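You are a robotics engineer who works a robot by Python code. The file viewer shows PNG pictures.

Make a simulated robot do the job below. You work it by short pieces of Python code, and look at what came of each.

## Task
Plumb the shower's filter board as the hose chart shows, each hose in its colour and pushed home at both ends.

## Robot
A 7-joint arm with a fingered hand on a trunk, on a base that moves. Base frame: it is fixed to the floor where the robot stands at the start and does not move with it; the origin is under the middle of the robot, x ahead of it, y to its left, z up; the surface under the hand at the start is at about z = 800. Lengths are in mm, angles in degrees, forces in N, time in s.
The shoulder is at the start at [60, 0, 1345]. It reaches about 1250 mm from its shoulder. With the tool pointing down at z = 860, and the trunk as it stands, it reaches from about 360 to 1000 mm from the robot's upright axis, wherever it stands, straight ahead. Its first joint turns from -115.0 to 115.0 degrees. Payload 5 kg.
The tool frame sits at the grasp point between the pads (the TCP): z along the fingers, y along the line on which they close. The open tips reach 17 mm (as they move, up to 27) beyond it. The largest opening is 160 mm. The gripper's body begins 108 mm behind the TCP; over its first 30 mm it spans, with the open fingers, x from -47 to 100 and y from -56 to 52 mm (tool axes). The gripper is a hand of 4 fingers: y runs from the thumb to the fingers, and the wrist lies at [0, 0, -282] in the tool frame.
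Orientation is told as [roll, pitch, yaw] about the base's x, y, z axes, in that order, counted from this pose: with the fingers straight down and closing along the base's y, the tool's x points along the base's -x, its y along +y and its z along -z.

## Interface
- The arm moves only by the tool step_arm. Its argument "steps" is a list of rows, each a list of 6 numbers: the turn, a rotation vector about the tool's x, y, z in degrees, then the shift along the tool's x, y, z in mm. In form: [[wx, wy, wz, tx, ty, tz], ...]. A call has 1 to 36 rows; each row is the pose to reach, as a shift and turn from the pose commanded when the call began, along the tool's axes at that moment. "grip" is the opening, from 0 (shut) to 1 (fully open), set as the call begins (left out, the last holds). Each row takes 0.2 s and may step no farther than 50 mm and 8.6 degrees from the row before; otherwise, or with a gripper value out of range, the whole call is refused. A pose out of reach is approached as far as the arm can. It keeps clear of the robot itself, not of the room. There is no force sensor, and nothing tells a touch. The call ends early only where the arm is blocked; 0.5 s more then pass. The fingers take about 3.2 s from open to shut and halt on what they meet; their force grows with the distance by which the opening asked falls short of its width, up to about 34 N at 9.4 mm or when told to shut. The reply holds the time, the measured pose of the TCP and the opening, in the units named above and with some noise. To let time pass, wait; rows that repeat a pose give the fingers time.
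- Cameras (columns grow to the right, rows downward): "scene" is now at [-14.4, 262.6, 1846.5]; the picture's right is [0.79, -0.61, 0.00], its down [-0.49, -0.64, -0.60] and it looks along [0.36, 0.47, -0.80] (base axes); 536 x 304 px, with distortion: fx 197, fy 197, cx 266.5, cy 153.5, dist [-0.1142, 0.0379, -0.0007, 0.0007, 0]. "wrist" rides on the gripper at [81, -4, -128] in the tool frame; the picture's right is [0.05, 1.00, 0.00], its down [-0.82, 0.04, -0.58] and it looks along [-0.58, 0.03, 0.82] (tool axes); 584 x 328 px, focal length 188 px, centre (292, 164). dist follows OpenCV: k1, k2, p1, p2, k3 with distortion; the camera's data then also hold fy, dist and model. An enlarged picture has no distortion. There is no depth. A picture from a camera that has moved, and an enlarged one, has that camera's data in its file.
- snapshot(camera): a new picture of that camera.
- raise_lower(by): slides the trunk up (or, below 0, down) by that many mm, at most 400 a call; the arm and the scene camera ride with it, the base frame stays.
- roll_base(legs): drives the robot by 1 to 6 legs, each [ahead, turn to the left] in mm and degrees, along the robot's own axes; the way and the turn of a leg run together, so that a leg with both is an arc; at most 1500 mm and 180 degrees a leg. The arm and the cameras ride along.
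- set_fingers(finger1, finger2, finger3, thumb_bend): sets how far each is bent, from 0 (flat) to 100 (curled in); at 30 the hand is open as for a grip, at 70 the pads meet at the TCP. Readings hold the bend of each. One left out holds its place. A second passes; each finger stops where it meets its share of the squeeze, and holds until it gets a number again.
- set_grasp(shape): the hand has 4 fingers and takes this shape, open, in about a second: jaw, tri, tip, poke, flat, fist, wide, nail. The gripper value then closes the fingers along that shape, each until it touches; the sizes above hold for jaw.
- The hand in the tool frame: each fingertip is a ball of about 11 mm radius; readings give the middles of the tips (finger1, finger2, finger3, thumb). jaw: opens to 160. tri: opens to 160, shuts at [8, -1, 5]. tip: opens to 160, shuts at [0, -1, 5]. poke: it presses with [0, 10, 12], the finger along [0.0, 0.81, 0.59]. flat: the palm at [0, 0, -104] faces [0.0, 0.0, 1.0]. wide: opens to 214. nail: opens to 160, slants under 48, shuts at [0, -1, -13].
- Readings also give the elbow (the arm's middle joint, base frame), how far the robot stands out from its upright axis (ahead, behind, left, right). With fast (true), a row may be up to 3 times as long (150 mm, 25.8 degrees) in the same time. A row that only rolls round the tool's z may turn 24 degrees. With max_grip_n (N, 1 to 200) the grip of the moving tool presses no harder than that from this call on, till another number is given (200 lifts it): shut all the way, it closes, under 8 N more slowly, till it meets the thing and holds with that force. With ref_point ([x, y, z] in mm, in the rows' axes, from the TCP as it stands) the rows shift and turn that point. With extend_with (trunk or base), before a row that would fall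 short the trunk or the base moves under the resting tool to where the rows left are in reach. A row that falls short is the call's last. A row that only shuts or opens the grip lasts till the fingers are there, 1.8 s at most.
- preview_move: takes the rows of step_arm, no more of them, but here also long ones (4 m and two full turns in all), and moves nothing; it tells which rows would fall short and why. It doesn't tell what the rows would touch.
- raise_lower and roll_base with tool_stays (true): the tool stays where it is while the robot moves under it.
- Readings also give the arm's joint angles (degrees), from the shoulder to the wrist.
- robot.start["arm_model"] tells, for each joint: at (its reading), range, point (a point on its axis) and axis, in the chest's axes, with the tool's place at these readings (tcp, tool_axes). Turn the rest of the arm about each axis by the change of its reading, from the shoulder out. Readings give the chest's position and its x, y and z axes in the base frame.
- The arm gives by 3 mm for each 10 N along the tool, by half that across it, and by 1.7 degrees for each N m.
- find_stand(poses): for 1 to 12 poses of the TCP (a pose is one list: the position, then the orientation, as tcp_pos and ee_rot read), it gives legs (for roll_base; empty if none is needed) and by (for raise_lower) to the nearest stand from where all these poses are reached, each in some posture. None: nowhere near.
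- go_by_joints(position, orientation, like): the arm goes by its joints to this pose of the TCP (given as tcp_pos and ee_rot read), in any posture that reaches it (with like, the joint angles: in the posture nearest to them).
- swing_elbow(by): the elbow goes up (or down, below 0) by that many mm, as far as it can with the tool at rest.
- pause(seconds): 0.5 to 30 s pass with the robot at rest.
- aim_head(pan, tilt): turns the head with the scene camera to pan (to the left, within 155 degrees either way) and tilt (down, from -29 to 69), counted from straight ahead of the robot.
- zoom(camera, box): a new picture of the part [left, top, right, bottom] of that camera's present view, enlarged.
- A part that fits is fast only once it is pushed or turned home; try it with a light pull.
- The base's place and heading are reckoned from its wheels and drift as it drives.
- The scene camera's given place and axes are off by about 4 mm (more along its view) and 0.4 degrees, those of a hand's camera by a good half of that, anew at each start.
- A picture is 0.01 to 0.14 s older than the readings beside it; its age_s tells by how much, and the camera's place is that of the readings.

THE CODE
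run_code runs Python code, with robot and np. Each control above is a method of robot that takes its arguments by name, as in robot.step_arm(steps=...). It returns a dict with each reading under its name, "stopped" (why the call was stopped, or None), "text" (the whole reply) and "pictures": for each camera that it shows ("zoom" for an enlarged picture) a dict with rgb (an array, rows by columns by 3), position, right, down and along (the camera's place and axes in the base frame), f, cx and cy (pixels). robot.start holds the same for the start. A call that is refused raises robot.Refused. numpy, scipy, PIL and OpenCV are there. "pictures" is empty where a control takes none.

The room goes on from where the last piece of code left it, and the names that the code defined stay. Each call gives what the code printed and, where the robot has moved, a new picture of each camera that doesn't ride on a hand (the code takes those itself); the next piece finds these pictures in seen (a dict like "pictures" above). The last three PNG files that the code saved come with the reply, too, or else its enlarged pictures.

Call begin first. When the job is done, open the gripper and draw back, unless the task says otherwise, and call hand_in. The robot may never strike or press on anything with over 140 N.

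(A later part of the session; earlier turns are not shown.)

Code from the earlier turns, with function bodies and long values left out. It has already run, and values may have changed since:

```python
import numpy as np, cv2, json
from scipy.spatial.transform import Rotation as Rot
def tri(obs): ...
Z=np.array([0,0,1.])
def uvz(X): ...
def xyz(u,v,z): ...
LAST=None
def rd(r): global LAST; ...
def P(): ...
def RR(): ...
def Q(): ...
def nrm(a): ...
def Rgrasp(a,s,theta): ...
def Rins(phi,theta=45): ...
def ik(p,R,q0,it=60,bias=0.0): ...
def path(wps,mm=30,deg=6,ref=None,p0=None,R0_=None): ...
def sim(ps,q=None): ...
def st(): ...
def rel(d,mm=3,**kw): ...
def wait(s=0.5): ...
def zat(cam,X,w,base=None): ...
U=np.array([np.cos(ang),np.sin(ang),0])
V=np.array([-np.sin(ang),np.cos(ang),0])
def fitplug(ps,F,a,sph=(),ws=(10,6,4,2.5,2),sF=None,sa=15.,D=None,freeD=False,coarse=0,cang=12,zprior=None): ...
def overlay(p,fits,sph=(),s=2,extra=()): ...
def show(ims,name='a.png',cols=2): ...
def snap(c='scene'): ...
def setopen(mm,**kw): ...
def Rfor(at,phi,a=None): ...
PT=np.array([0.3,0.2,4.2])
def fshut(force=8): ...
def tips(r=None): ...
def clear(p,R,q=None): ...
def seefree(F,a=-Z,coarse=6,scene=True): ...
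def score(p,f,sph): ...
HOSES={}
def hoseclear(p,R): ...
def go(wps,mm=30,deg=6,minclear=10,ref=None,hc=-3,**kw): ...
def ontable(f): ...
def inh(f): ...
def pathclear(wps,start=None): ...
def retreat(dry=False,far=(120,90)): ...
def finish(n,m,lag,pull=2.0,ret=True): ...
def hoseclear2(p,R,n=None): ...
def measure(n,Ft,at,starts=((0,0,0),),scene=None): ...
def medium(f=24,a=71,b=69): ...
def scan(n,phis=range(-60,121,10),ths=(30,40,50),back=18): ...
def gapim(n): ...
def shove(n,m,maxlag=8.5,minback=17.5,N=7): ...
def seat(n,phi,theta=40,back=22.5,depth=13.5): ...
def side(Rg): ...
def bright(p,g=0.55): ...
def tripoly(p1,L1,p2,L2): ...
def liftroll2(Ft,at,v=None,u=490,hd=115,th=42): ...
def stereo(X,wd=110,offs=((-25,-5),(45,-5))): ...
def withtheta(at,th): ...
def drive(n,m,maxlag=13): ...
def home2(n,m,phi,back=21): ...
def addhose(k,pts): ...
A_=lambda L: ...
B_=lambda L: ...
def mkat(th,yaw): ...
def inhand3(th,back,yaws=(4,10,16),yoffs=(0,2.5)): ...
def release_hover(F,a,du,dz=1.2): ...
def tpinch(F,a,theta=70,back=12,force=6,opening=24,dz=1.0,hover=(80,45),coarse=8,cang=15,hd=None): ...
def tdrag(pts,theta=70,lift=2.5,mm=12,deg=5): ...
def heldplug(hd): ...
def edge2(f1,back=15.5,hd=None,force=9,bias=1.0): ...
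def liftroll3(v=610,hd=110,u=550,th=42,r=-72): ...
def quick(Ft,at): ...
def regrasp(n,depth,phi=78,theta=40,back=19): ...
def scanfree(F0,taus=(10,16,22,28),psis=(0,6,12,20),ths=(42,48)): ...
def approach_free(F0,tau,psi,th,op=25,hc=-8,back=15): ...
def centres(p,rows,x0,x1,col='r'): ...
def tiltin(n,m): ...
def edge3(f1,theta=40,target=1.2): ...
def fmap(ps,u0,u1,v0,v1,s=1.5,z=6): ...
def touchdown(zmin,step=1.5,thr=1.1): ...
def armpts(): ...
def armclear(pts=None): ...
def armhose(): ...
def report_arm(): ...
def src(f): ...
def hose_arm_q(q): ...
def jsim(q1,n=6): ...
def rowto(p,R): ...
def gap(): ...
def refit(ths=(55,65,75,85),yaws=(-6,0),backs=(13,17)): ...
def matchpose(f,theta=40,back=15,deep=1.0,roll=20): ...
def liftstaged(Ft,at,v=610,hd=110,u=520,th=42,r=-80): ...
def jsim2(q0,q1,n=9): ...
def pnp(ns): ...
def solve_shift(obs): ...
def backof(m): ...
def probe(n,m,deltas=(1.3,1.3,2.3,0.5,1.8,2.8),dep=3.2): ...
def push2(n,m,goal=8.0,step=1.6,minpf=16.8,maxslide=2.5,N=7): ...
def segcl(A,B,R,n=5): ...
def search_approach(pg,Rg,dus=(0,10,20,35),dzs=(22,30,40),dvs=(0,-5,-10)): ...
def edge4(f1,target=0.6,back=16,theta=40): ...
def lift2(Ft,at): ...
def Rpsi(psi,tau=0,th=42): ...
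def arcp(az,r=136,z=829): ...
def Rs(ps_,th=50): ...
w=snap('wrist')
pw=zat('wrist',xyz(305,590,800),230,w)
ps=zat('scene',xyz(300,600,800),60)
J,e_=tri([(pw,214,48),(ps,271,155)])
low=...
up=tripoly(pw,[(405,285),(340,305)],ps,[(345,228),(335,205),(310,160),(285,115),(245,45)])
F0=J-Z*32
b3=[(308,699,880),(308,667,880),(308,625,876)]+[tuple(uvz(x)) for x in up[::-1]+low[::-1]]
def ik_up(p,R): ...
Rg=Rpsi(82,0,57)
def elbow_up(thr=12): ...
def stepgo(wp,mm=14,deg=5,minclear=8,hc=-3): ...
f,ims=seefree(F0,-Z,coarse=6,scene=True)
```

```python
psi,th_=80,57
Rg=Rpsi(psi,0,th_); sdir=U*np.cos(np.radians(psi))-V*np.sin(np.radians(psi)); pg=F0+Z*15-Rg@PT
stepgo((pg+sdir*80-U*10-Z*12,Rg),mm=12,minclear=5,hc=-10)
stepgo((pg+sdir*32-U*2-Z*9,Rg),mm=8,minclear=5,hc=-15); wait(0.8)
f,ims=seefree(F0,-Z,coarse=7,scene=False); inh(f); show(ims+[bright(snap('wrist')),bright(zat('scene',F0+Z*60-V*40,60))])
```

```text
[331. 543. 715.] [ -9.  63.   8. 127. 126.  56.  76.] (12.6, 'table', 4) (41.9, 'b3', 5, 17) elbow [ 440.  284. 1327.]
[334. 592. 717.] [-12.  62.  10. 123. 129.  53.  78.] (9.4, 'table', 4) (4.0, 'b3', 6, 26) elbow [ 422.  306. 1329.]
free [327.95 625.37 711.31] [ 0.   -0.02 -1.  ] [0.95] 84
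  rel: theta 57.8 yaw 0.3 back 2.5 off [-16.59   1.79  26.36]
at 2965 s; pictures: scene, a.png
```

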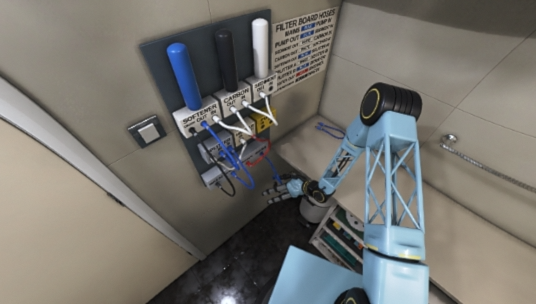

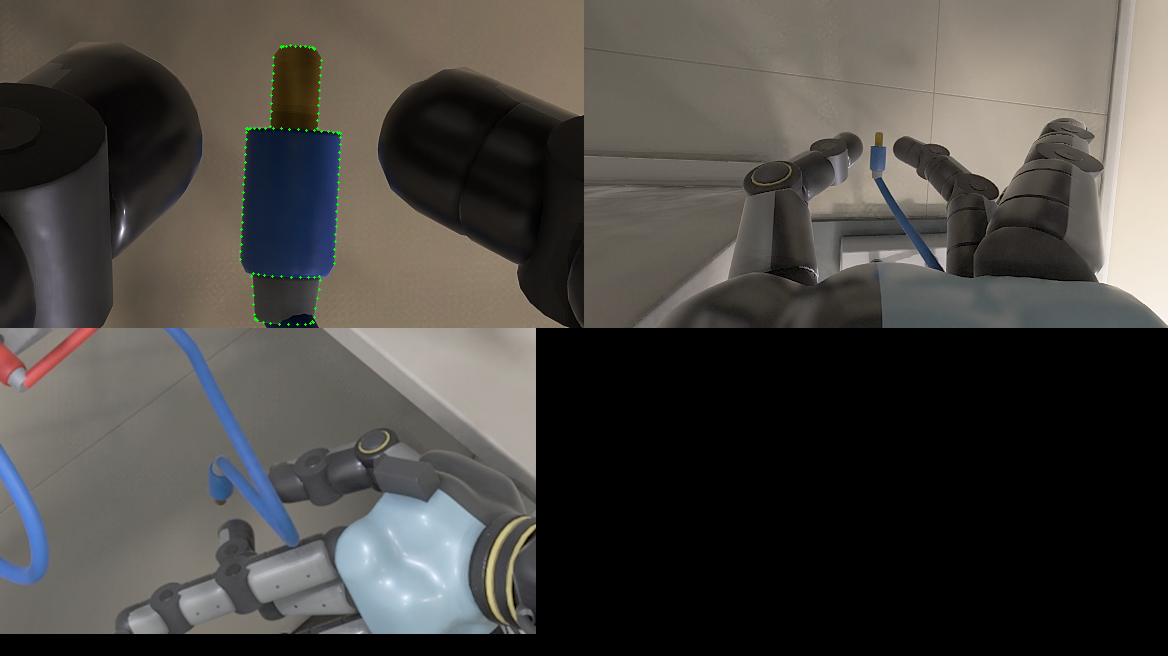

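```python
B3=HOSES.pop('b3')
def hpose(F,psi,th,back=16,deep=0.6):
    s=U*np.cos(np.radians(psi))-V*np.sin(np.radians(psi)); R=Rgrasp(-Z,s,th); return F+Z*back+s*deep-R@PT,R
allims=[]
for dz,ds in ((-14,12),(-10,0),(0,0),(0,0)):
    pg,Rg=hpose(f['F'],psi,th_)
    go([(pg+Z*dz+sdir*ds,Rg)],mm=4,minclear=3,hc=-25); wait(0.6)
    f,ims=seefree(f['F'],-Z,coarse=7,scene=False); Ft,at,b,off=inh(f); allims+=ims
    if f['sc'][0]<0.55: break
    if dz==0 and abs(b-16)<1.5 and np.hypot(off[0],off[2])<1.2: break
show(allims+[bright(zat('scene',F0+Z*60-V*40,60))]); st()
```

```text
free [325.1  647.25 716.48] [ 0.   -0.03 -1.  ] [0.25] 24
  rel: theta 58.5 yaw -0.3 back -3.8 off [-17.22  -1.53  28.05]
uvz [329.89 611.18 716.05] q [-13.1  63.   11.4 121.9 130.   51.4  78.5] elbow [ 418.73  314.9  1324.9 ] open 23.7 stop None t 2967.6
at 2968 s; pictures: scene, a.png
```

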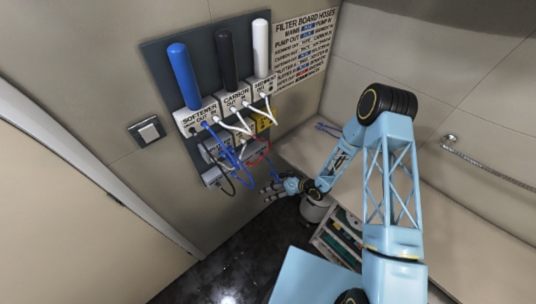

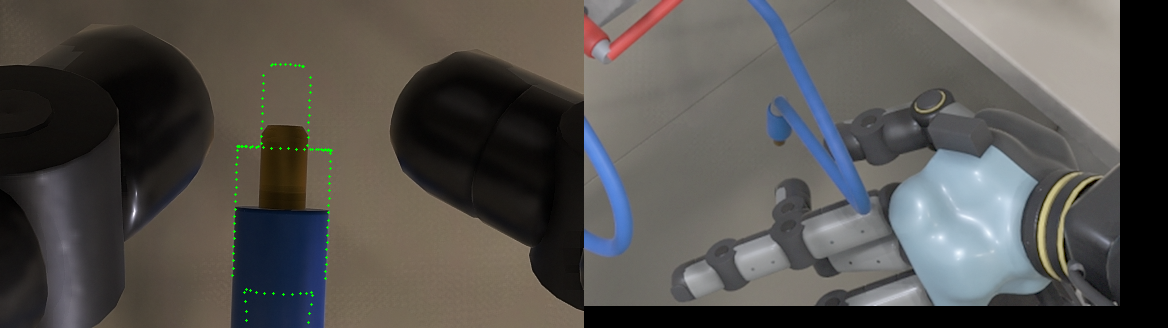

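```python
def findfree(F,offs):
    best=None
    for o_ in offs:
        f_,ims_=seefree(F+o_,-Z,coarse=6,scene=False)
        if best is None or f_['sc'][0]>best[0]['sc'][0]: best=(f_,ims_)
        if best[0]['sc'][0]>0.8: break
    return best
f,ims=findfree(xyz(325,645,730),[0*Z,Z*6,-Z*5]); inh(f)
f3,ims3=seefree(f['F'],-Z,coarse=5,scene=True)
show(ims+ims3[1:]+[bright(snap('wrist'))])
```

```text
free [325.   647.75 726.91] [-0.    0.01 -1.  ] [0.92] 88
  rel: theta 56.2 yaw -0.3 back -12.9 off [-18.77  -1.52  27.99]
free [325.32 646.14 726.73] [ 0. -0. -1.] [0.91, 0.72] 103
at 2968 s; pictures: a.png
```

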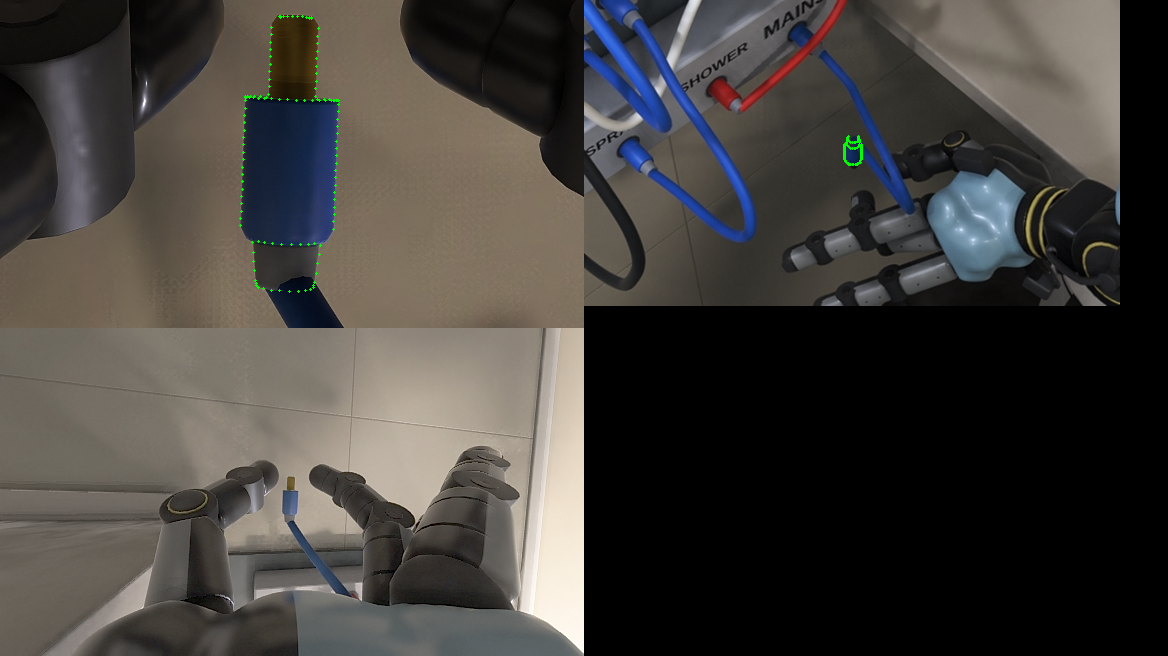

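```python
go([(P()-V*30-Z*8,RR()),(P()-V*75-Z*12+U*2,RR())],mm=8,minclear=3); wait(1.5); st()
f,ims=findfree(xyz(327,630,714),[0*Z,Z*6+V*8,-Z*5-V*6])
w=snap('wrist'); pw=zat('wrist',xyz(305,590,800),200,w); ps=zat('scene',xyz(300,600,800),60)
show([bright(pw),bright(ps)]+ims)
```

```text
uvz [331.38 533.86 704.  ] q [ -8.8  64.1   7.9 127.3 125.5  56.5  74.5] elbow [ 443.45  285.2  1313.5 ] open 23.7 stop None t 2971.9
free [327.84 626.31 711.75] [-0.    0.01 -1.  ] [0.95] 98
at 2972 s; pictures: scene, a.png
```

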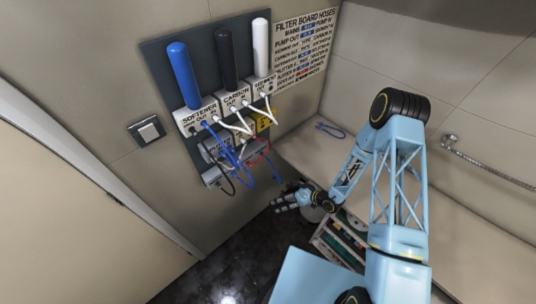

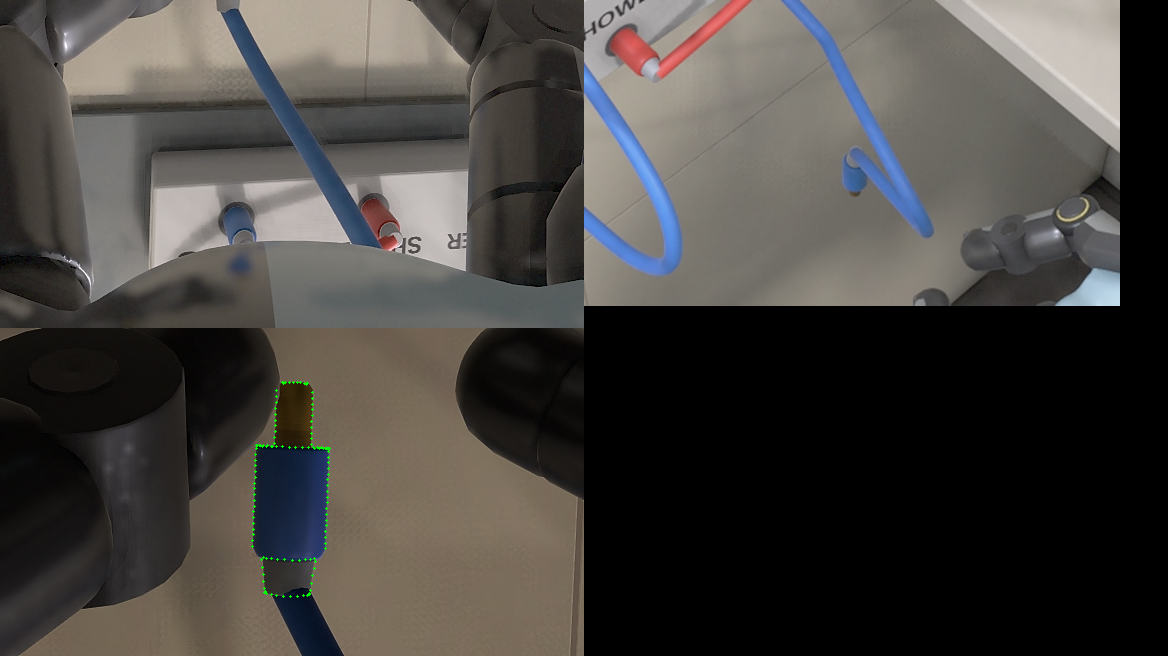

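```python
def dense(Pl,step=4):
    return np.vstack([np.linspace(a_,b_,max(2,int(np.linalg.norm(b_-a_)/step))) for a_,b_ in zip(Pl[:-1],Pl[1:])])
F0=f['F'].copy()
HB=dense(np.vstack([B3[1:],F0+Z*33]))
CAPS=[((-30,42,-102),(-30,85,-52),14),((-30,85,-52),(-30,124,-15),12),((30,42,-102),(30,85,-52),14),((30,85,-52),(30,124,-15),12),((0,42,-102),(0,62,-45),14),((0,62,-45),(0,45,-10),13),((0,45,-10),(0,24,5),11),((0,-40,-105),(0,-62,-45),17),((0,-62,-45),(0,-45,-10),14),((0,-45,-10),(0,-25,4),11)]
def handdist(p,R,H):
    X=(H-p)@R; best=999
    for A,B,r_ in CAPS:
        A=np.array(A,float);B=np.array(B,float); t=np.clip((X-A)@(B-A)/((B-A)@(B-A)),0,1); best=min(best,(np.linalg.norm(X-A-t[:,None]*(B-A),axis=1)-r_).min())
    lo=np.array([-27,-36,-160]);hi=np.array([27,32,-124]); d=np.linalg.norm(np.maximum(np.maximum(lo-X,X-hi),0),axis=1)-20
    return min(best,d.min())-4
def gpose(F,psi,th,roll,back=16,deep=0.6):
    s=U*np.cos(np.radians(psi))-V*np.sin(np.radians(psi)); R0_=Rgrasp(-Z,s,th); y=R0_[:,1]
    sg=1 if np.cross(s,y)[2]<0 else -1
    R=Rot.from_rotvec(sg*s*np.radians(roll)).as_matrix()@R0_
    return F+Z*back+s*deep-R@PT,R,s
print('check earlier pose',handdist(xyz(334,592,717),Rpsi(80,0,57),HB))
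res_=[]
for psi_ in range(50,101,6):
    for t_ in (45,52,58,64,70):
        for ro in (0,12,20,27):
            pg,Rg,s_=gpose(F0,psi_,t_,ro); ct=clear(pg,Rg)[0]
            if ct<4: continue
            hd_=min(handdist(pg+s_*d_-Z*d_*0.5,Rg,HB) for d_ in (0,6,12,20,30,45,60))
            at_=Rg.T@(-Z); res_.append((round(hd_,1),ct,psi_,t_,ro,round(np.degrees(np.arctan2(at_[0],at_[2]))),round(Rg[2,1],2)))
res_.sort(key=lambda x:-(min(x[0],6)-0.25*x[5]))
for x in res_[:16]: print(x)
```

```text
check earlier pose 5.450326150577723
(np.float64(7.9), 8.2, 62, 58, 27, 58, np.float64(-0.45))
(np.float64(4.9), 6.7, 62, 58, 20, 58, np.float64(-0.34))
(np.float64(9.9), 7.6, 68, 64, 20, 64, np.float64(-0.34))
(np.float64(7.9), 13.0, 68, 64, 27, 64, np.float64(-0.45))
(np.float64(8.2), 19.3, 74, 64, 20, 64, np.float64(-0.34))
(np.float64(7.9), 24.9, 74, 64, 27, 64, np.float64(-0.45))
(np.float64(3.6), 19.6, 68, 58, 27, 58, np.float64(-0.45))
(np.float64(9.9), 4.8, 74, 70, 20, 70, np.float64(-0.34))
(np.float64(7.9), 13.5, 74, 70, 27, 70, np.float64(-0.45))
(np.float64(10.4), 16.5, 80, 70, 12, 70, np.float64(-0.21))
(np.float64(9.9), 21.4, 80, 70, 20, 70, np.float64(-0.34))
(np.float64(7.9), 26.5, 80, 70, 27, 70, np.float64(-0.45))
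(np.float64(8.3), 21.7, 86, 70, 12, 70, np.float64(-0.21))
(np.float64(9.9), 26.7, 86, 70, 20, 70, np.float64(-0.34))
(np.float64(7.9), 31.9, 86, 70, 27, 70, np.float64(-0.45))
(np.float64(4.9), 32.6, 92, 70, 20, 70, np.float64(-0.34))
at 2972 s; pictures: none, as the robot has not moved
```

```python
G=(65,60,27)
pg,Rg,s_=gpose(F0,*G); print(uvz(pg),clear(pg,Rg),handdist(pg,Rg,HB))
wps=[(pg-V*85-Z*28-U*8,Rg),(pg-V*45-Z*20-U*2,Rg),(pg+s_*18-Z*9-U*5,Rg)]
for k in range(1,4):
    ps_=path(wps[:k],12,4); o=sim(ps_); print(np.round(o[0]),round(float(o[1]),2),o[2],round(min(handdist(p_,R_,HB) for p_,R_ in ps_),1))
for wp in wps: stepgo(wp,mm=9,deg=4,minclear=4)
wait(0.6); f,ims=seefree(F0,-Z,coarse=6,scene=False); inh(f); show(ims+[bright(zat('scene',F0+Z*60-V*40,60))])
```

```text
[328.76 622.23 729.94] (15.4, 'table', 22) 7.905865930630114
[-11.  68.   5. 126. 124.  67.  44.] 0.0 (11.5, 'table', 24) 60.7
[-12.  67.   8. 123. 125.  63.  46.] 0.0 (10.3, 'table', 24) 32.8
[-12.  66.  10. 121. 126.  60.  48.] 0.0 (10.3, 'table', 24) 13.1
[321. 538. 702.] [-14.  68.   2. 127. 125.  69.  45.] (12.4, 'table', 24) (205.3, 'red', 7, 4) elbow [ 432.  320. 1287.]
[327. 576. 710.] [-15.  66.   4. 124. 126.  66.  48.] (9.3, 'table', 24) (177.9, 'red', 6, 4) elbow [ 421.  327. 1297.]
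[330. 605. 721.] [-17.  65.   5. 122. 127.  64.  50.] (14.5, 'table', 24) (155.0, 'red', 7, 4) elbow [ 410.  335. 1307.]
free [327.28 624.48 710.73] [ 0.01 -0.02 -1.  ] [0.93] 81
  rel: theta 61.5 yaw 27.2 back 7.4 off [-6.34 -3.81 15.81]
at 2978 s; pictures: scene, a.png
```

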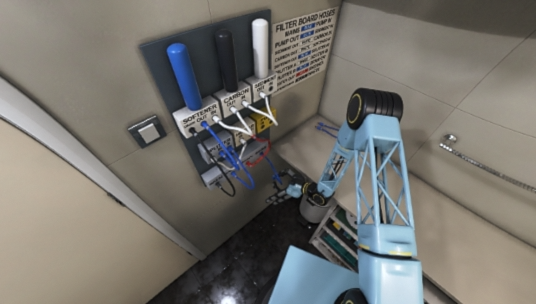

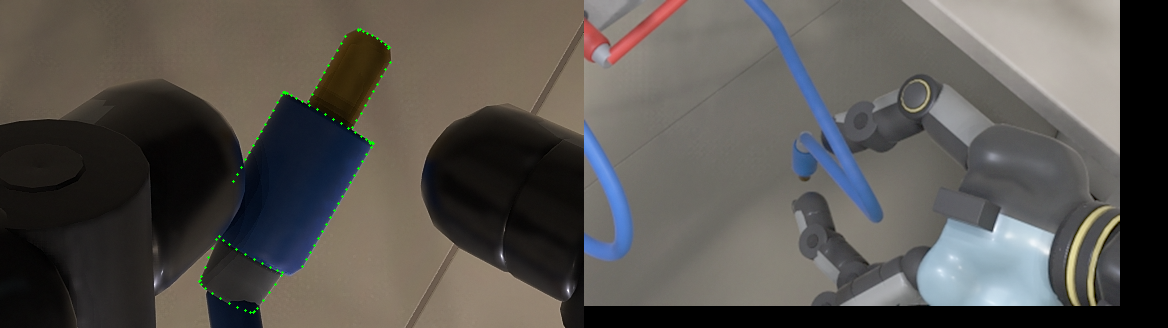

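```python
G=(65,57,26); allims=[]
for k in range(4):
    pg,Rg,s_=gpose(f['F'],*G,back=14.5)
    wps=([(pg+s_*10-Z*3,Rg)] if k==0 else [])+[(pg,Rg)]
    go(wps,mm=4,deg=2,minclear=3,hc=-25); wait(0.6)
    f,ims=seefree(f['F'],-Z,coarse=6,scene=False); Ft,at,b,off=inh(f); allims+=ims
    th=np.arctan2(at[0],at[2]); sv=np.array([np.cos(th),0,-np.sin(th)]); print('deep',-off@sv)
    if f['sc'][0]<0.55: break
    if abs(b-14.5)<1.5 and abs(-off@sv-0.6)<0.7 and abs(off[1])<2: break
show(allims+[bright(zat('scene',F0+Z*60-V*40,60))]); st()
```

```text
free [327.07 625.46 710.08] [ 0.01 -0.02 -1.  ] [0.96] 88
  rel: theta 58.4 yaw 25.9 back 14.4 off [-0.02  0.26 -0.22]
deep -0.17591569211711233
free [328.33 624.97 711.69] [ 0.01 -0.02 -1.  ] [1.0] 92
  rel: theta 58.6 yaw 26.3 back 14.2 off [-0.54  0.6   0.31]
deep 0.545677060757977
uvz [329.62 621.57 728.28] q [-18.5  62.9   6.  121.6 130.2  59.5  51.8] elbow [ 392.17  342.88 1323.1 ] open 23.7 stop None t 2982.3
at 2982 s; pictures: scene, a.png
```

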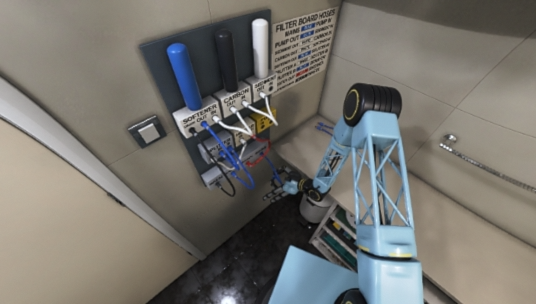

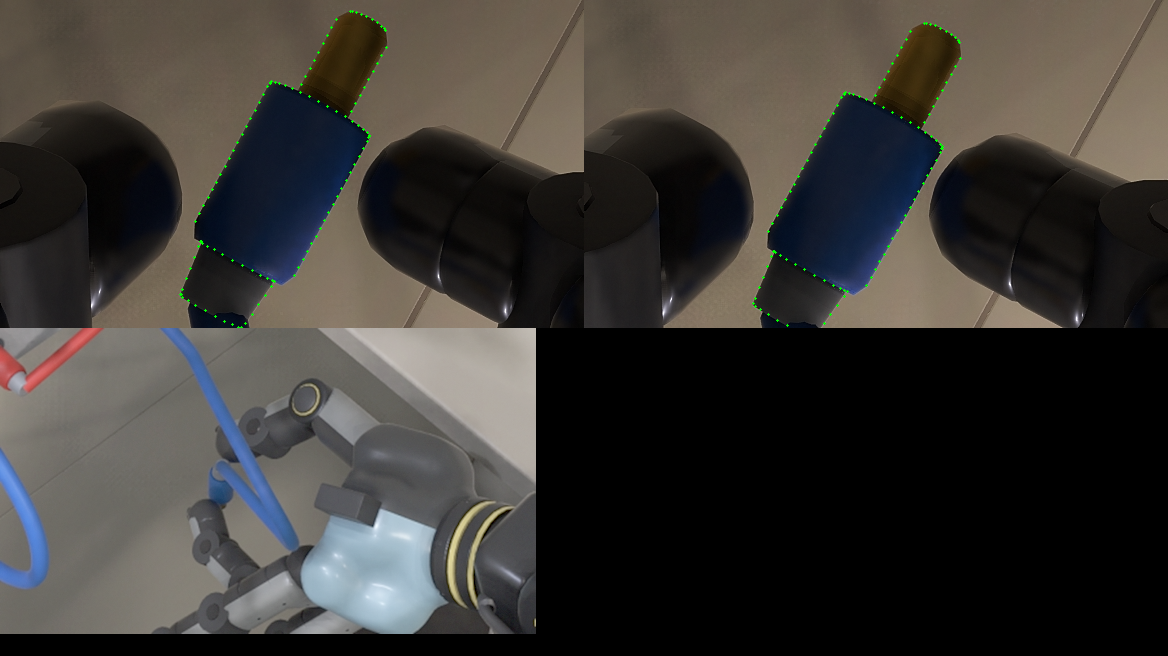

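```python
rel(RR()@sv*0.5,mm=1)
fshut(10); Ft,at,im,sc=inhand3(58,16,(6,12,18,24)); Ft,at,dp,sc,im=quick(Ft,at); show([im])
```

```text
gap 37.6 [[29.4, 123.3, -14.0], [0.6, 19.9, 6.0], [-29.9, 122.8, -13.3], [0.1, -17.7, 4.3]]
  rel: theta 59.2 yaw 8.8 back 16.4 off [-1.34  2.15  1.6 ]
   sc 0.94
t 2985.2 theta 59.2 yaw 8.8 back 16.4 deep 2.05 y 2.1 gap 37.6 sc 0.95
at 2985 s; pictures: scene, a.png
```

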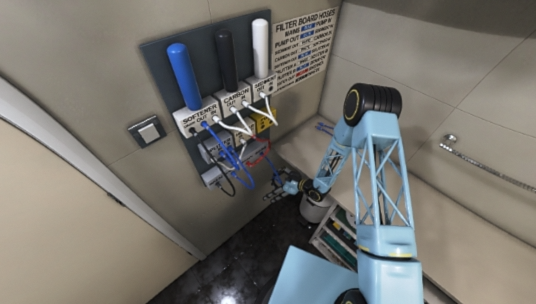

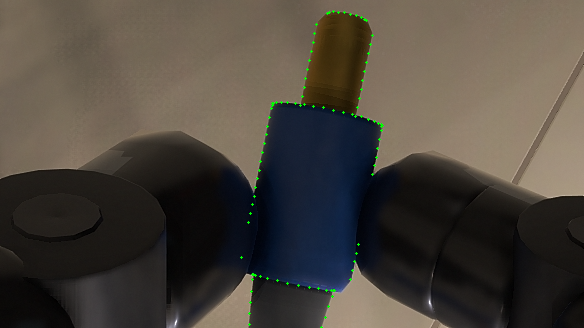

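```python
fshut(13); Ft,at,dp,sc,im=quick(Ft,at); ims=[im]
Rg=RR()
for tgt in ((322,570,730),(316,525,755)):
    stepgo((xyz(*tgt),Rg),mm=8,minclear=4)
Ft,at,dp,sc,im=quick(Ft,at); ims+=[im,bright(zat('scene',xyz(300,560,820),70))]
show(ims)
```

```text
gap 34.3 [[29.4, 123.3, -14.0], [-0.4, 20.9, 7.4], [-29.9, 122.8, -13.3], [0.0, -13.4, 3.6]]
t 2987.6 theta 59.1 yaw 5.6 back 16.6 deep 2.02 y 4.9 gap 34.3 sc 0.99
[321. 570. 729.] [-16.  62.   4. 127. 129.  64.  48.] (19.4, 'table', 22) (163.6, 'red', 6, 4) elbow [ 405.  327. 1328.]
[315. 527. 756.] [-14.  59.   2. 133. 126.  66.  47.] (17.5, 'table', 22) (174.5, 'red', 8, 0) elbow [ 408.  306. 1353.]
t 2992.2 theta 60.7 yaw 5.7 back 16.6 deep 1.79 y 4.9 gap 34.3 sc 0.95
at 2992 s; pictures: scene, a.png
```

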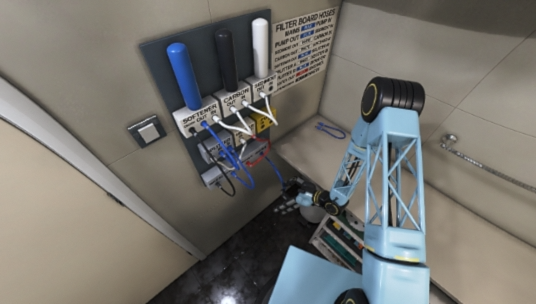

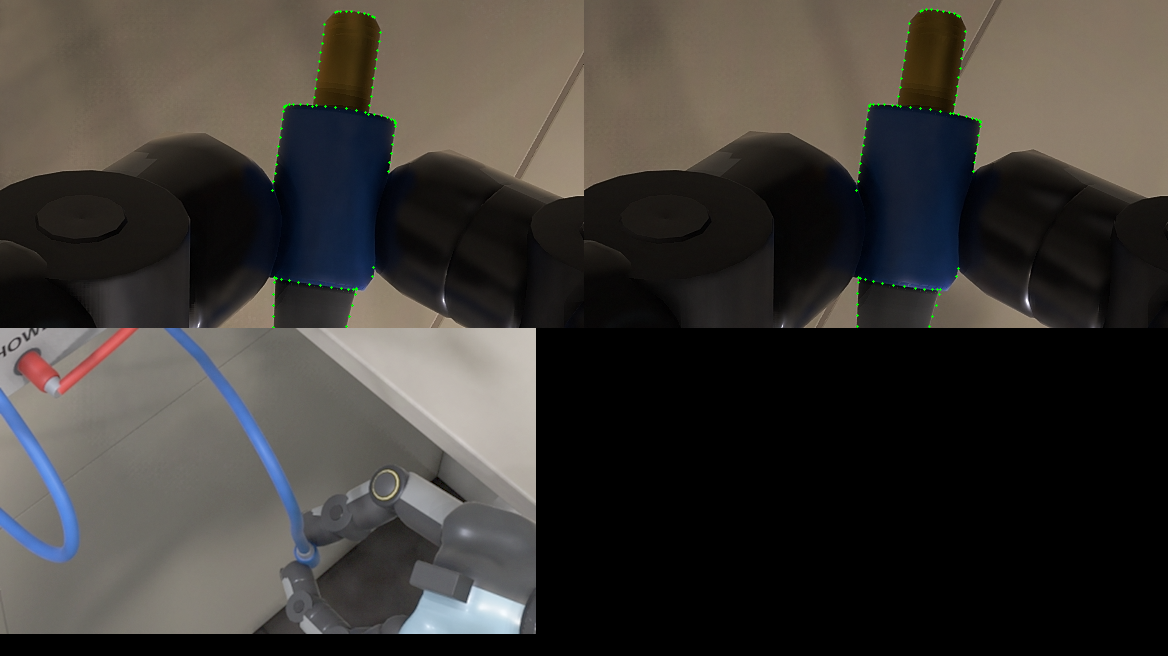

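```python
n='PUMP_IN'; phi=68
Rf=Rfor(at,phi); Ra=RR()
Rmid=Ra@Rot.from_euler('z',-40,degrees=True).as_matrix()
if Rmid[2,1]>Ra[2,1]: Rmid=Ra@Rot.from_euler('z',40,degrees=True).as_matrix()
def slerp(R0_,R1_,t): return R0_@Rot.from_rotvec(Rot.from_matrix(R0_.T@R1_).as_rotvec()*t).as_matrix()
wps=[(xyz(312,512,800),slerp(Ra,Rmid,0.3)),(xyz(325,510,850),slerp(Ra,Rmid,0.8)),(xyz(350,515,900),slerp(Rmid,Rf,0.2)),(xyz(375,535,950),slerp(Rmid,Rf,0.6)),(xyz(375,570,1000),Rf)]
for k in range(1,6):
    o=sim(path(wps[:k],12,5)); print(np.round(o[0]),round(float(o[1]),2),o[2],hoseclear(*wps[k-1]))
ims=[]
for wp in wps[:3]:
    go([wp],mm=9,deg=5,minclear=4); st(); ims.append(bright(zat('scene',xyz(300,560,900),80)))
Ft,at,dp,sc,im=quick(Ft,at); show(ims+[im])
```

```text
[-15.  53.   1. 137. 125.  66.  37.] 0.0 (10.7, 'table', 22) (151.9, 'red', 7, 11)
[-16.  46.  -3. 139. 121.  65.  24.] 0.0 (10.7, 'table', 22) (130.5, 'red', 7, 11)
[-13.  43.  -4. 132. 103.  67.  19.] 0.0 (10.7, 'table', 22) (123.4, 'red', 6, 13)
[ -9.  45.  -2. 116.  78.  77.  18.] 0.0 (10.7, 'table', 22) (118.2, 'red', 4, 13)
[-9. 48.  4. 99. 60. 86. 16.] 0.0 (10.7, 'table', 22) (95.6, 'red', 4, 14)
uvz [313.1  509.62 798.9 ] q [-15.9  53.5  -0.8 137.3 124.6  67.3  38.1] elbow [ 385.11  297.49 1395.7 ] open 127.6 stop None t 2993.8
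uvz [325.14 510.98 850.8 ] q [-18.4  46.2  -4.4 138.8 121.3  66.4  24.5] elbow [ 340.68  284.79 1451.7 ] open 127.6 stop None t 2996.8
uvz [349.44 514.67 900.8 ] q [-16.5  43.   -8.1 132.6 103.6  69.6  19.8] elbow [ 343.16  260.98 1471.3 ] open 126.4 stop None t 2999.6
t 3001.4 theta 64.4 yaw -0.2 back 14.4 deep -6.20 y 5.0 gap 33.7 sc 0.27
at 3003 s; pictures: scene, a.png
```

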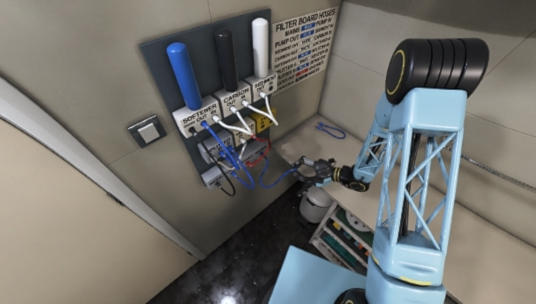

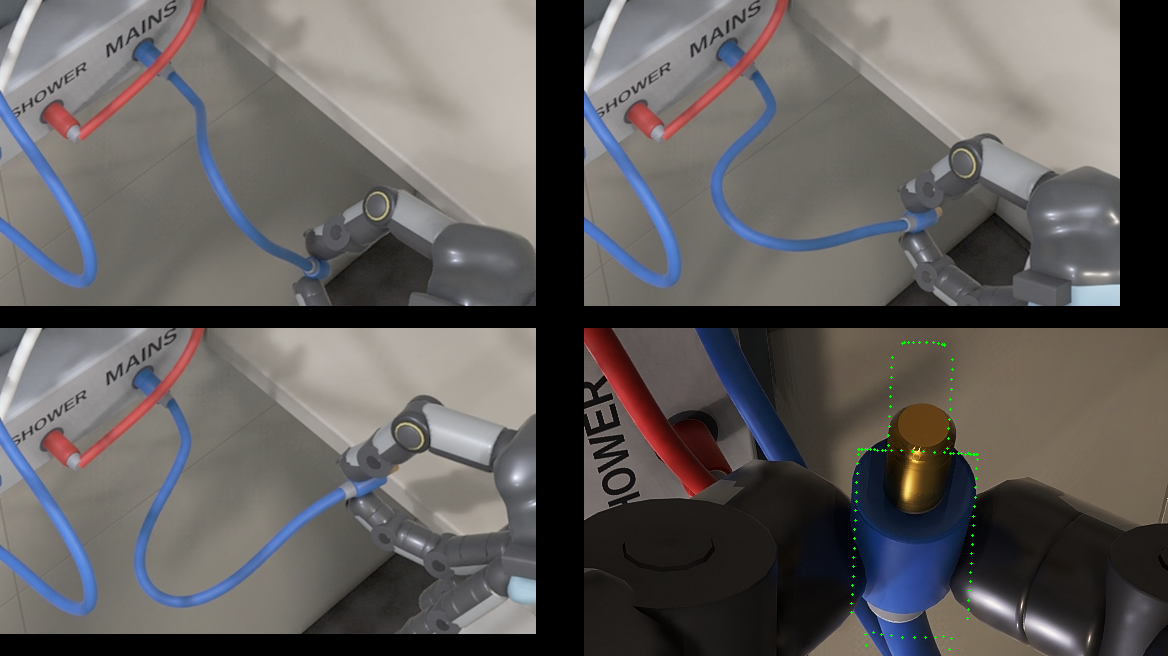

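```python
def refit2(ths,yaws=(0,8),back=16):
    w=snap('wrist'); p=zat('wrist',P()+RR()@(PT+np.array([6,0,3.])),98,w); sph=tips(); best=None; T=np.array(LAST['fingertips']); yc=(T[1,1]+T[3,1])/2+0.8
    for th in ths:
        for yw in yaws:
            a0=mkat(th,yw); F0_=PT+a0*back+np.array([0,yc,0])
            f=fitplug([p],P()+RR()@F0_,RR()@a0,sph,ws=(7,5,3,2),sF=3,sa=8); sc=score(p,f,sph)
            if best is None or sc>best[0]: best=(sc,f)
    sc,f=best; Ft=RR().T@(f['F']-P()); at=RR().T@f['a']; d=(PT-Ft)@at; off=Ft+d*at-PT; th=np.arctan2(at[0],at[2])
    print('theta %.1f yaw %.1f back %.1f deep %.2f gap %.1f sc %.2f'%(np.degrees(th),np.degrees(np.arcsin(at[1])),-d,off@np.array([-np.cos(th),0,np.sin(th)]),gap(),sc))
    return Ft,at,sc,overlay(p,[f],sph,s=1)
Ft,at,sc,im=refit2((105,115,125,135)); show([im])
print('tool axes',[np.round(uvz(RR()[:,i]),2) for i in range(3)])
def Rpitch(beta,theq,gam=0):
    Rz=Rot.from_rotvec(Z*np.radians(gam)).as_matrix(); return Rz@Rot.from_rotvec(U*np.radians(beta)).as_matrix()@Rins(90,theq)
Jr=xyz(308,650,878)
for beta in (35,50,65):
    for theq in (15,30):
        Rg=Rpitch(beta,theq); wps=[(xyz(360,530,980),slerp(RR(),Rg,0.55)),(xyz(355,545,1060),Rg),(xyz(350,555,1120),Rg)]
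        o=sim(path(wps,15,5)); d=Rg.T@nrm(Jr-wps[-1][0])
        print(beta,theq,np.round(o[0]),round(float(o[1]),2),o[2],hoseclear(*wps[-1]),'pull',np.round(d,2),'eq theta %.0f'%np.degrees(np.arctan2(-d[0],-d[2])))
```

```text
theta 128.8 yaw -1.1 back 17.0 deep 1.25 gap 33.8 sc 0.82
tool axes [array([ 0.95,  0.22, -0.21]), array([-0.09, -0.46, -0.89]), array([-0.29,  0.86, -0.41])]
35 15 [ 18.  60.  38. 127.  97.  92. -16.] 0.0 (37.6, 'table', 18) (50.5, 'red', 2, 15) pull [-0.21  0.96 -0.18] eq theta 50
35 30 [ 16.  58.  35. 118.  84.  92.  -7.] 0.0 (34.3, 'table', 18) (57.3, 'red', 2, 15) pull [-0.25  0.96 -0.12] eq theta 65
50 15 [ 23.  76.  48. 120.  86.  91. -22.] 0.0 (-2.7, 'table', 24) (30.9, 'red', 2, 15) pull [-0.28  0.87 -0.41] eq theta 34
50 30 [ 21.  71.  46. 112.  75.  92. -13.] 0.0 (18.9, 'table', 24) (36.1, 'red', 2, 15) pull [-0.37  0.87 -0.33] eq theta 49
65 15 [ 24.  91.  58. 111.  73.  90. -23.] 0.0 (-40.9, 'table', 24) (35.3, 'red', 2, 15) pull [-0.33  0.72 -0.62] eq theta 28
65 30 [ 22.  84.  55. 105.  65.  93. -17.] 0.0 (-16.3, 'table', 24) (37.0, 'red', 2, 15) pull [-0.48  0.72 -0.51] eq theta 43
at 3006 s; pictures: a.png
```

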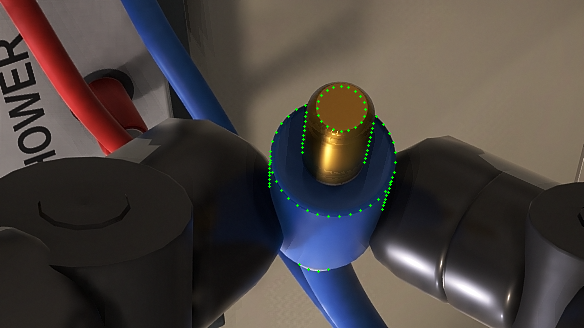

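```python
Rg=Rpitch(52,18); Ra=RR()
wps=[(xyz(335,520,965),slerp(Ra,Rg,0.35)),(xyz(325,535,1040),slerp(Ra,Rg,0.75)),(xyz(315,548,1095),Rg)]
for k in range(1,4):
    o=sim(path(wps[:k],12,5)); print(np.round(o[0]),round(float(o[1]),2),o[2],hoseclear(*wps[k-1]))
ims=[]; thc=128
for wp in wps:
    go([wp],mm=10,deg=5,minclear=8); st()
    Ft,at,sc,im=refit2((thc-30,thc-15,thc,thc+12),yaws=(0,)); thc=np.degrees(np.arctan2(at[0],at[2])); ims.append(im)
    if gap()<31: break
show(ims+[bright(zat('scene',xyz(310,580,990),90))])
```

```text
[ -5.  50.   3. 133. 105.  90.  -1.] 0.0 (41.1, 'table', 19) (128.7, 'red', 6, 14)
[  9.  63.  24. 126.  95. 100. -19.] 0.0 (41.1, 'table', 19) (61.4, 'red', 6, 18)
[ 16.  74.  41. 120.  85.  99. -26.] 0.0 (33.0, 'table', 24) (19.6, 'red', 2, 15)
uvz [334.76 519.08 965.3 ] q [ -9.2  50.1  -1.4 133.6 105.7  93.1  -0.3] elbow [ 395.5   248.98 1419.3 ] open 126.7 stop None t 3010.8
theta 141.2 yaw 0.1 back 16.4 deep 0.75 gap 34.3 sc 0.46
uvz [ 323.29  534.85 1038.9 ] q [  7.4  62.9  22.7 126.1  95.  101.8 -19.3] elbow [ 492.68  174.25 1329.7 ] open 126.7 stop None t 3015.9
theta 143.7 yaw -1.7 back 18.7 deep 0.50 gap 21.2 sc 0.14
at 3020 s; pictures: scene, a.png
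```

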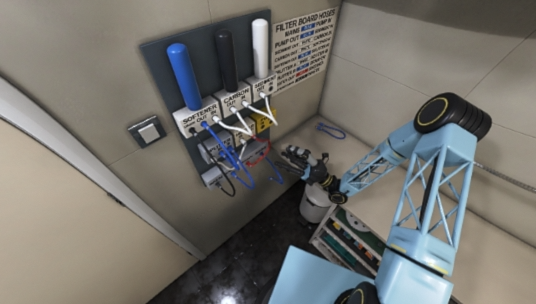

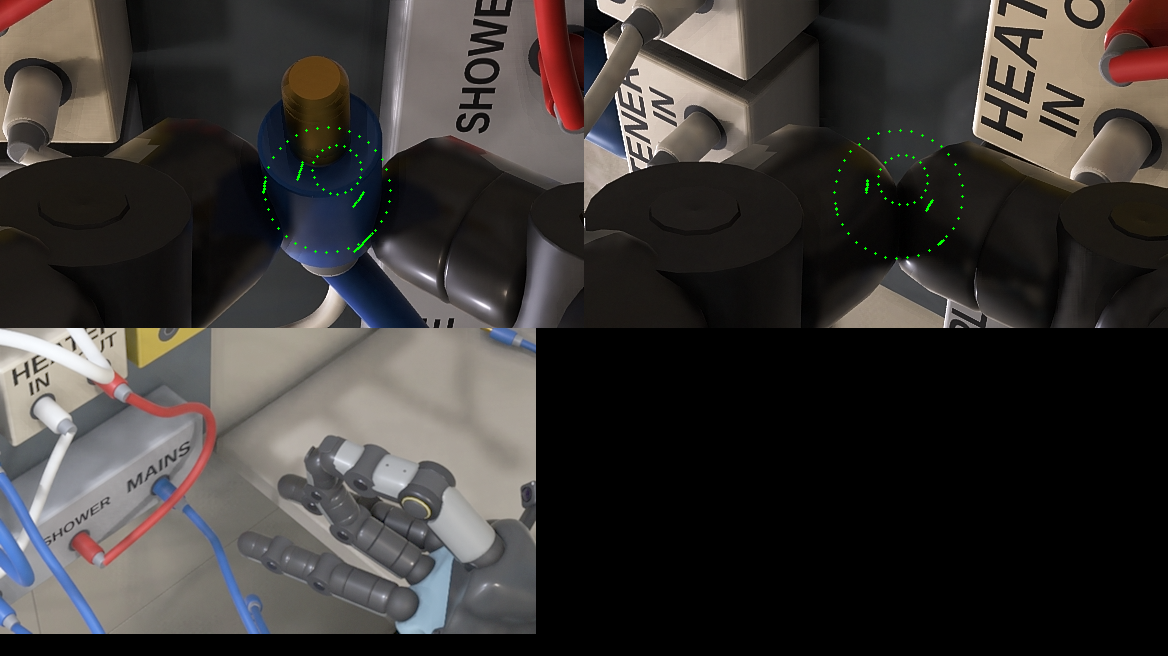

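```python
from scipy.optimize import minimize, least_squares
NS=14; LS=319/NS
kap=np.zeros(NS); sj=np.arange(NS)*LS
prof_=np.clip(1-np.abs(sj-159.5+0*LS)/75,0,1); prof_=np.minimum(prof_*1.8,1); kap=prof_/prof_.sum()*np.pi
def rodpts(x):
    Rj=Rot.from_rotvec(x.reshape(NS,3)).as_matrix(); R=np.array([[0,-1,0],[-1,0,0],[0,0,-1.]]).T  # cols: tangent(-v), side, down
    p=np.array([308,667,880.]); out=[p]
    for i in range(NS):
        R=R@Rj[i]; p=p+R[:,0]*LS; out.append(p)
    return np.array(out)
x_rest=np.zeros((NS,3)); x_rest[:,1]=-kap
print(np.round(rodpts(x_rest.ravel())[[4,7,10,14]]))
def resid(x,K,mp,tgt=None,kp=3.0):
    d=x.reshape(NS,3)-x_rest; r=[np.sqrt(K)*(d*np.array([0.85,1,1])).ravel()]
    Pn=rodpts(x); g=(Pn[1:,2].sum()-0.5*Pn[-1,2])/NS+(mp*Pn[-1,2] if tgt is None else 0)
    E=0.5*np.sum(r[0]**2)+g
    if tgt is not None: E+=0.5*kp*np.sum((Pn[-1]-tgt)**2)
    return E
for K in (600,1000,1600):
    for mp in (0.4,0.8):
        o=minimize(resid,x_rest.ravel(),args=(K,mp),method='L-BFGS-B'); print(K,mp,np.round(rodpts(o.x)[[3,5,7,9,11,14],1:]).tolist())
print(np.round(uvz(B3)))
```

```text
[[308. 576. 880.]
 [308. 527. 844.]
 [308. 576. 807.]
 [308. 667. 807.]]
600 0.4 [[600.0, 866.0], [557.0, 853.0], [532.0, 816.0], [553.0, 778.0], [594.0, 759.0], [655.0, 727.0]]
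600 0.8 [[601.0, 862.0], [558.0, 847.0], [533.0, 811.0], [550.0, 770.0], [587.0, 743.0], [637.0, 697.0]]
1000 0.4 [[599.0, 872.0], [554.0, 863.0], [529.0, 828.0], [551.0, 790.0], [594.0, 777.0], [659.0, 755.0]]
1000 0.8 [[599.0, 870.0], [555.0, 861.0], [527.0, 826.0], [546.0, 786.0], [586.0, 765.0], [644.0, 730.0]]
1600 0.4 [[599.0, 875.0], [554.0, 869.0], [527.0, 834.0], [551.0, 798.0], [595.0, 788.0], [662.0, 773.0]]
1600 0.8 [[599.0, 874.0], [554.0, 868.0], [526.0, 835.0], [546.0, 796.0], [588.0, 780.0], [651.0, 753.0]]
[[308. 699. 880.]
 [308. 667. 880.]
 [308. 625. 876.]
 [285. 568. 873.]
 [278. 534. 861.]
 [277. 527. 837.]
 [292. 531. 816.]
 [296. 551. 799.]
 [307. 579. 782.]
 [319. 610. 760.]]
at 3020 s; pictures: none, as the robot has not moved
```

```python
K_,mp_=1000,0.8
x0=minimize(resid,x_rest.ravel(),args=(K_,mp_),method='L-BFGS-B').x
def runpath(Pl,n=2,verbose=True):
    x=x0.copy(); out=[]; Pl=np.array(Pl,float)
    for a_,b_ in zip(Pl[:-1],Pl[1:]):
        for t in np.linspace(0,1,n+1)[1:]:
            tgt=a_+(b_-a_)*t; x=minimize(resid,x,args=(K_,mp_,tgt,1.0),method='L-BFGS-B',options=dict(maxiter=150)).x
        Pn=rodpts(x); Fh=1.0*(Pn[-1]-tgt); out.append((tgt,Fh,Pn))
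        if verbose: print(tgt.astype(int),'F',np.round(Fh,2),'end dir',np.round(nrm(Pn[-2]-Pn[-1]),2),'mid',np.round(Pn[7]),np.round(Pn[11]))
    return out
import time; t0=time.time()
print('last'); runpath([(308,645,733),(316,525,772),(312,512,816),(318,510,860),(338,515,905),(325,520,965),(312,535,1039)])
print('A',time.time()-t0); RA=runpath([(308,645,733),(328,625,744),(345,620,800),(360,615,860),(365,615,920),(355,625,990),(335,640,1040),(323,650,1050),(323,667,1050)])
```

```text
last
[316 525 772] F [ 0.11  0.86 -1.08] end dir [-0.17 -0.19  0.97] mid [297. 519. 920.] [305. 512. 837.]
[312 512 816] F [ 0.51  0.34 -2.08] end dir [-0.39 -0.01  0.92] mid [273. 538. 953.] [286. 511. 877.]
[318 510 860] F [ 1.96  0.03 -0.46] end dir [-0.64  0.56 -0.52] mid [207. 580. 842.] [273. 547. 826.]
[338 515 905] F [ 1.25  0.88 -0.38] end dir [-0.3   0.39 -0.87] mid [249. 559. 817.] [316. 541. 846.]
[325 520 965] F [ 1.    1.09 -1.44] end dir [ 0.01  0.14 -0.99] mid [276. 536. 838.] [325. 529. 896.]
[ 312  535 1039] F [ 0.92  0.66 -2.85] end dir [ 0.03 -0.13 -0.99] mid [275. 522. 898.] [313. 525. 969.]
A 5.2787511348724365
[328 625 744] F [-0.09  0.47  0.22] end dir [-0.18 -0.8   0.57] mid [304. 520. 848.] [316. 570. 782.]
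[345 620 800] F [ 0.49  1.26 -0.92] end dir [-0.53 -0.81  0.23] mid [278. 521. 874.] [310. 566. 816.]
[360 615 860] F [ 1.36  1.53 -0.31] end dir [-0.71 -0.4  -0.57] mid [254. 542. 837.] [312. 587. 823.]
[365 615 920] F [ 0.01  0.77 -1.16] end dir [-0.23 -0.24 -0.94] mid [307. 546. 819.] [349. 597. 855.]
[355 625 990] F [ 0.34 -0.52 -2.96] end dir [ 0.17 -0.45 -0.88] mid [347. 535. 879.] [367. 592. 928.]
[ 335  640 1040] F [ 0.81 -1.26 -3.44] end dir [ 0.24 -0.6  -0.76] mid [336. 536. 934.] [352. 596. 986.]
[ 323  650 1050] F [ 1.04 -1.57 -3.5 ] end dir [ 0.27 -0.64 -0.71] mid [328. 541. 948.] [343. 603. 999.]
[ 323  667 1050] F [ 1.1  -1.99 -3.51] end dir [ 0.29 -0.7  -0.65] mid [334. 548. 958.] [ 344.  616. 1004.]
at 3020 s; pictures: none, as the robot has not moved
```

```python
setopen(25,max_grip_n=10)
HOSES['b3']=np.vstack([B3,F0+Z*33,F0])
G=(65,57,26); pg,Rg,s_=gpose(F0,*G,back=17); Ra=RR()
wps=[(xyz(345,490,1010),slerp(Ra,Rg,0.35)),(xyz(345,475,930),slerp(Ra,Rg,0.8)),(xyz(325,475,850),Rg),(xyz(312,478,780),Rg),(xyz(314,500,712),Rg),(pg-V*80-Z*26-U*8,Rg)]
for k in range(1,7):
    o=sim(path(wps[:k],12,5)); print(np.round(o[0]),round(float(o[1]),2),o[2],hoseclear(*wps[k-1]))
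```

```text
[ 21.  57.  28. 139. 103.  82.   0.] 0.0 (48.5, 'table', 24) (42.1, 'b3', 3, 15)
[ 22.  48.  29. 144. 116.  56.  29.] 0.0 (48.5, 'table', 24) (80.1, 'b3', 4, 6)
[ 17.  51.  27. 141. 121.  45.  39.] 0.0 (41.8, 'table', 22) (43.5, 'b3', 5, 12)
[ 13.  61.  23. 138. 124.  49.  31.] 0.0 (18.6, 'table', 22) (46.3, 'b3', 6, 0)
[  9.  70.  21. 131. 125.  51.  29.] 0.0 (18.6, 'table', 22) (76.7, 'b3', 7, 2)
[  6.  70.  22. 127. 127.  49.  31.] 0.0 (18.6, 'table', 22) (48.1, 'b3', 10, 11)
at 3025 s; pictures: scene
```

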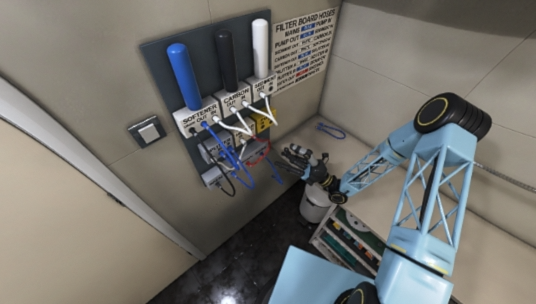

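```python
wps[1]=(xyz(352,488,930),wps[1][1]); wps[2]=(xyz(330,482,850),Rg)
for wp in wps: stepgo(wp,mm=14,deg=6,minclear=5)
wait(0.5); HOSES.pop('b3')
f,ims=findfree(F0,[0*Z,U*8,-U*8,V*10,-V*10])
f3,ims3=seefree(f['F'],-Z,coarse=4,scene=True)
show(ims3+[bright(zat('scene',xyz(300,600,800),60)),bright(snap('wrist'))])
```

```text
[ 345.  490. 1011.] [  6.  52.  13. 139. 108.  95.   4.] (106.5, 'table', 24) (42.5, 'b3', 4, 15) elbow [ 454.  161. 1406.]
[352. 489. 931.] [  3.  43.  11. 142. 116.  68.  39.] (92.5, 'table', 22) (74.3, 'b3', 4, 18) elbow [ 400.  164. 1471.]
[331. 482. 849.] [  0.  47.  11. 140. 118.  57.  48.] (37.3, 'table', 22) (40.5, 'b3', 5, 12) elbow [ 413.  191. 1444.]
[311. 477. 779.] [ -2.  57.   9. 139. 123.  61.  40.] (22.2, 'table', 22) (47.0, 'b3', 5, 0) elbow [ 447.  227. 1372.]
[315. 500. 712.] [ -4.  66.   9. 132. 124.  61.  38.] (33.0, 'table', 24) (76.9, 'b3', 6, 2) elbow [ 471.  251. 1299.]
[321. 542. 705.] [ -6.  67.  11. 128. 127.  59.  40.] (24.3, 'table', 24) (48.0, 'b3', 10, 11) elbow [ 461.  271. 1294.]
free [327.89 626.38 712.83] [ 0.03 -0.05 -1.  ] [0.37] 5
free [335.69 626.56 716.14] [ 0.19  0.27 -0.94] [0.52] 14
free [321.13 626.74 712.  ] [-0.01 -0.06 -1.  ] [0.35] 11
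free [328.15 636.39 711.79] [ 0.08  0.02 -1.  ] [0.12] 2
free [327.92 616.4  712.94] [-0. -0. -1.] [0.33] 1
free [335.7  630.43 716.48] [ 0.14  0.18 -0.97] [0.45, 0.28] 34
at 3038 s; pictures: scene, a.png
```

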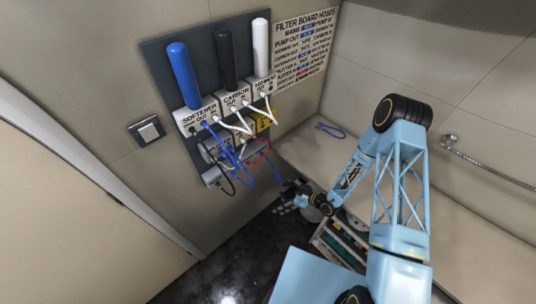

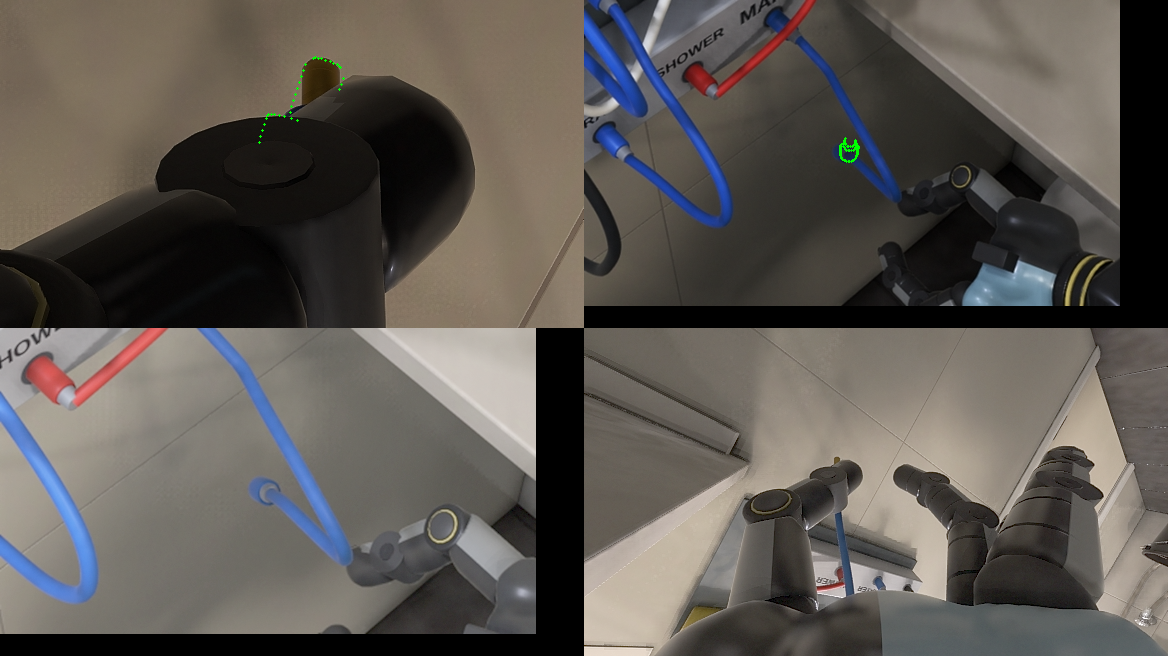

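```python
go([(P()+U*4+Z*6-V*5,RR()@Rot.from_euler('x',0,degrees=True).as_matrix())],mm=8,minclear=4)
R1=Rot.from_rotvec(-Z*np.radians(14)).as_matrix()@RR()
print(sim(path([(P()+U*12,R1)],10,4)))
stepgo((P()+U*14+V*5,R1),mm=8,deg=4,minclear=4); wait(0.5)
a0=nrm(U*0.3+V*0.55-Z*0.78); best=None
for dj in (0*Z,U*6,-U*6,Z*7,-Z*7):
    f_,ims_=seefree(xyz(327,625,740)+dj+32*a0,a0,coarse=7,scene=True)
    if best is None or sum(f_['sc'])>sum(best[0]['sc']): best=(f_,ims_)
    if best[0]['sc'][0]>0.8: break
f,ims=best; show(ims+[bright(snap('wrist'))])
```

```text
(array([ -5.82,  67.48,  14.03, 132.11, 143.78,  66.1 ,  34.68]), np.float64(5.8988118877005494e-05), (22.6, 'table', 4))
[340. 543. 713.] [-13.  66.   8. 132. 145.  69.  41.] (19.7, 'table', 4) (204.5, 'red', 6, 4) elbow [ 430.  316. 1300.]
free [331.54 640.47 714.5 ] [ 0.28  0.56 -0.78] [0.81, 0.4] 103
at 3042 s; pictures: scene, a.png
```

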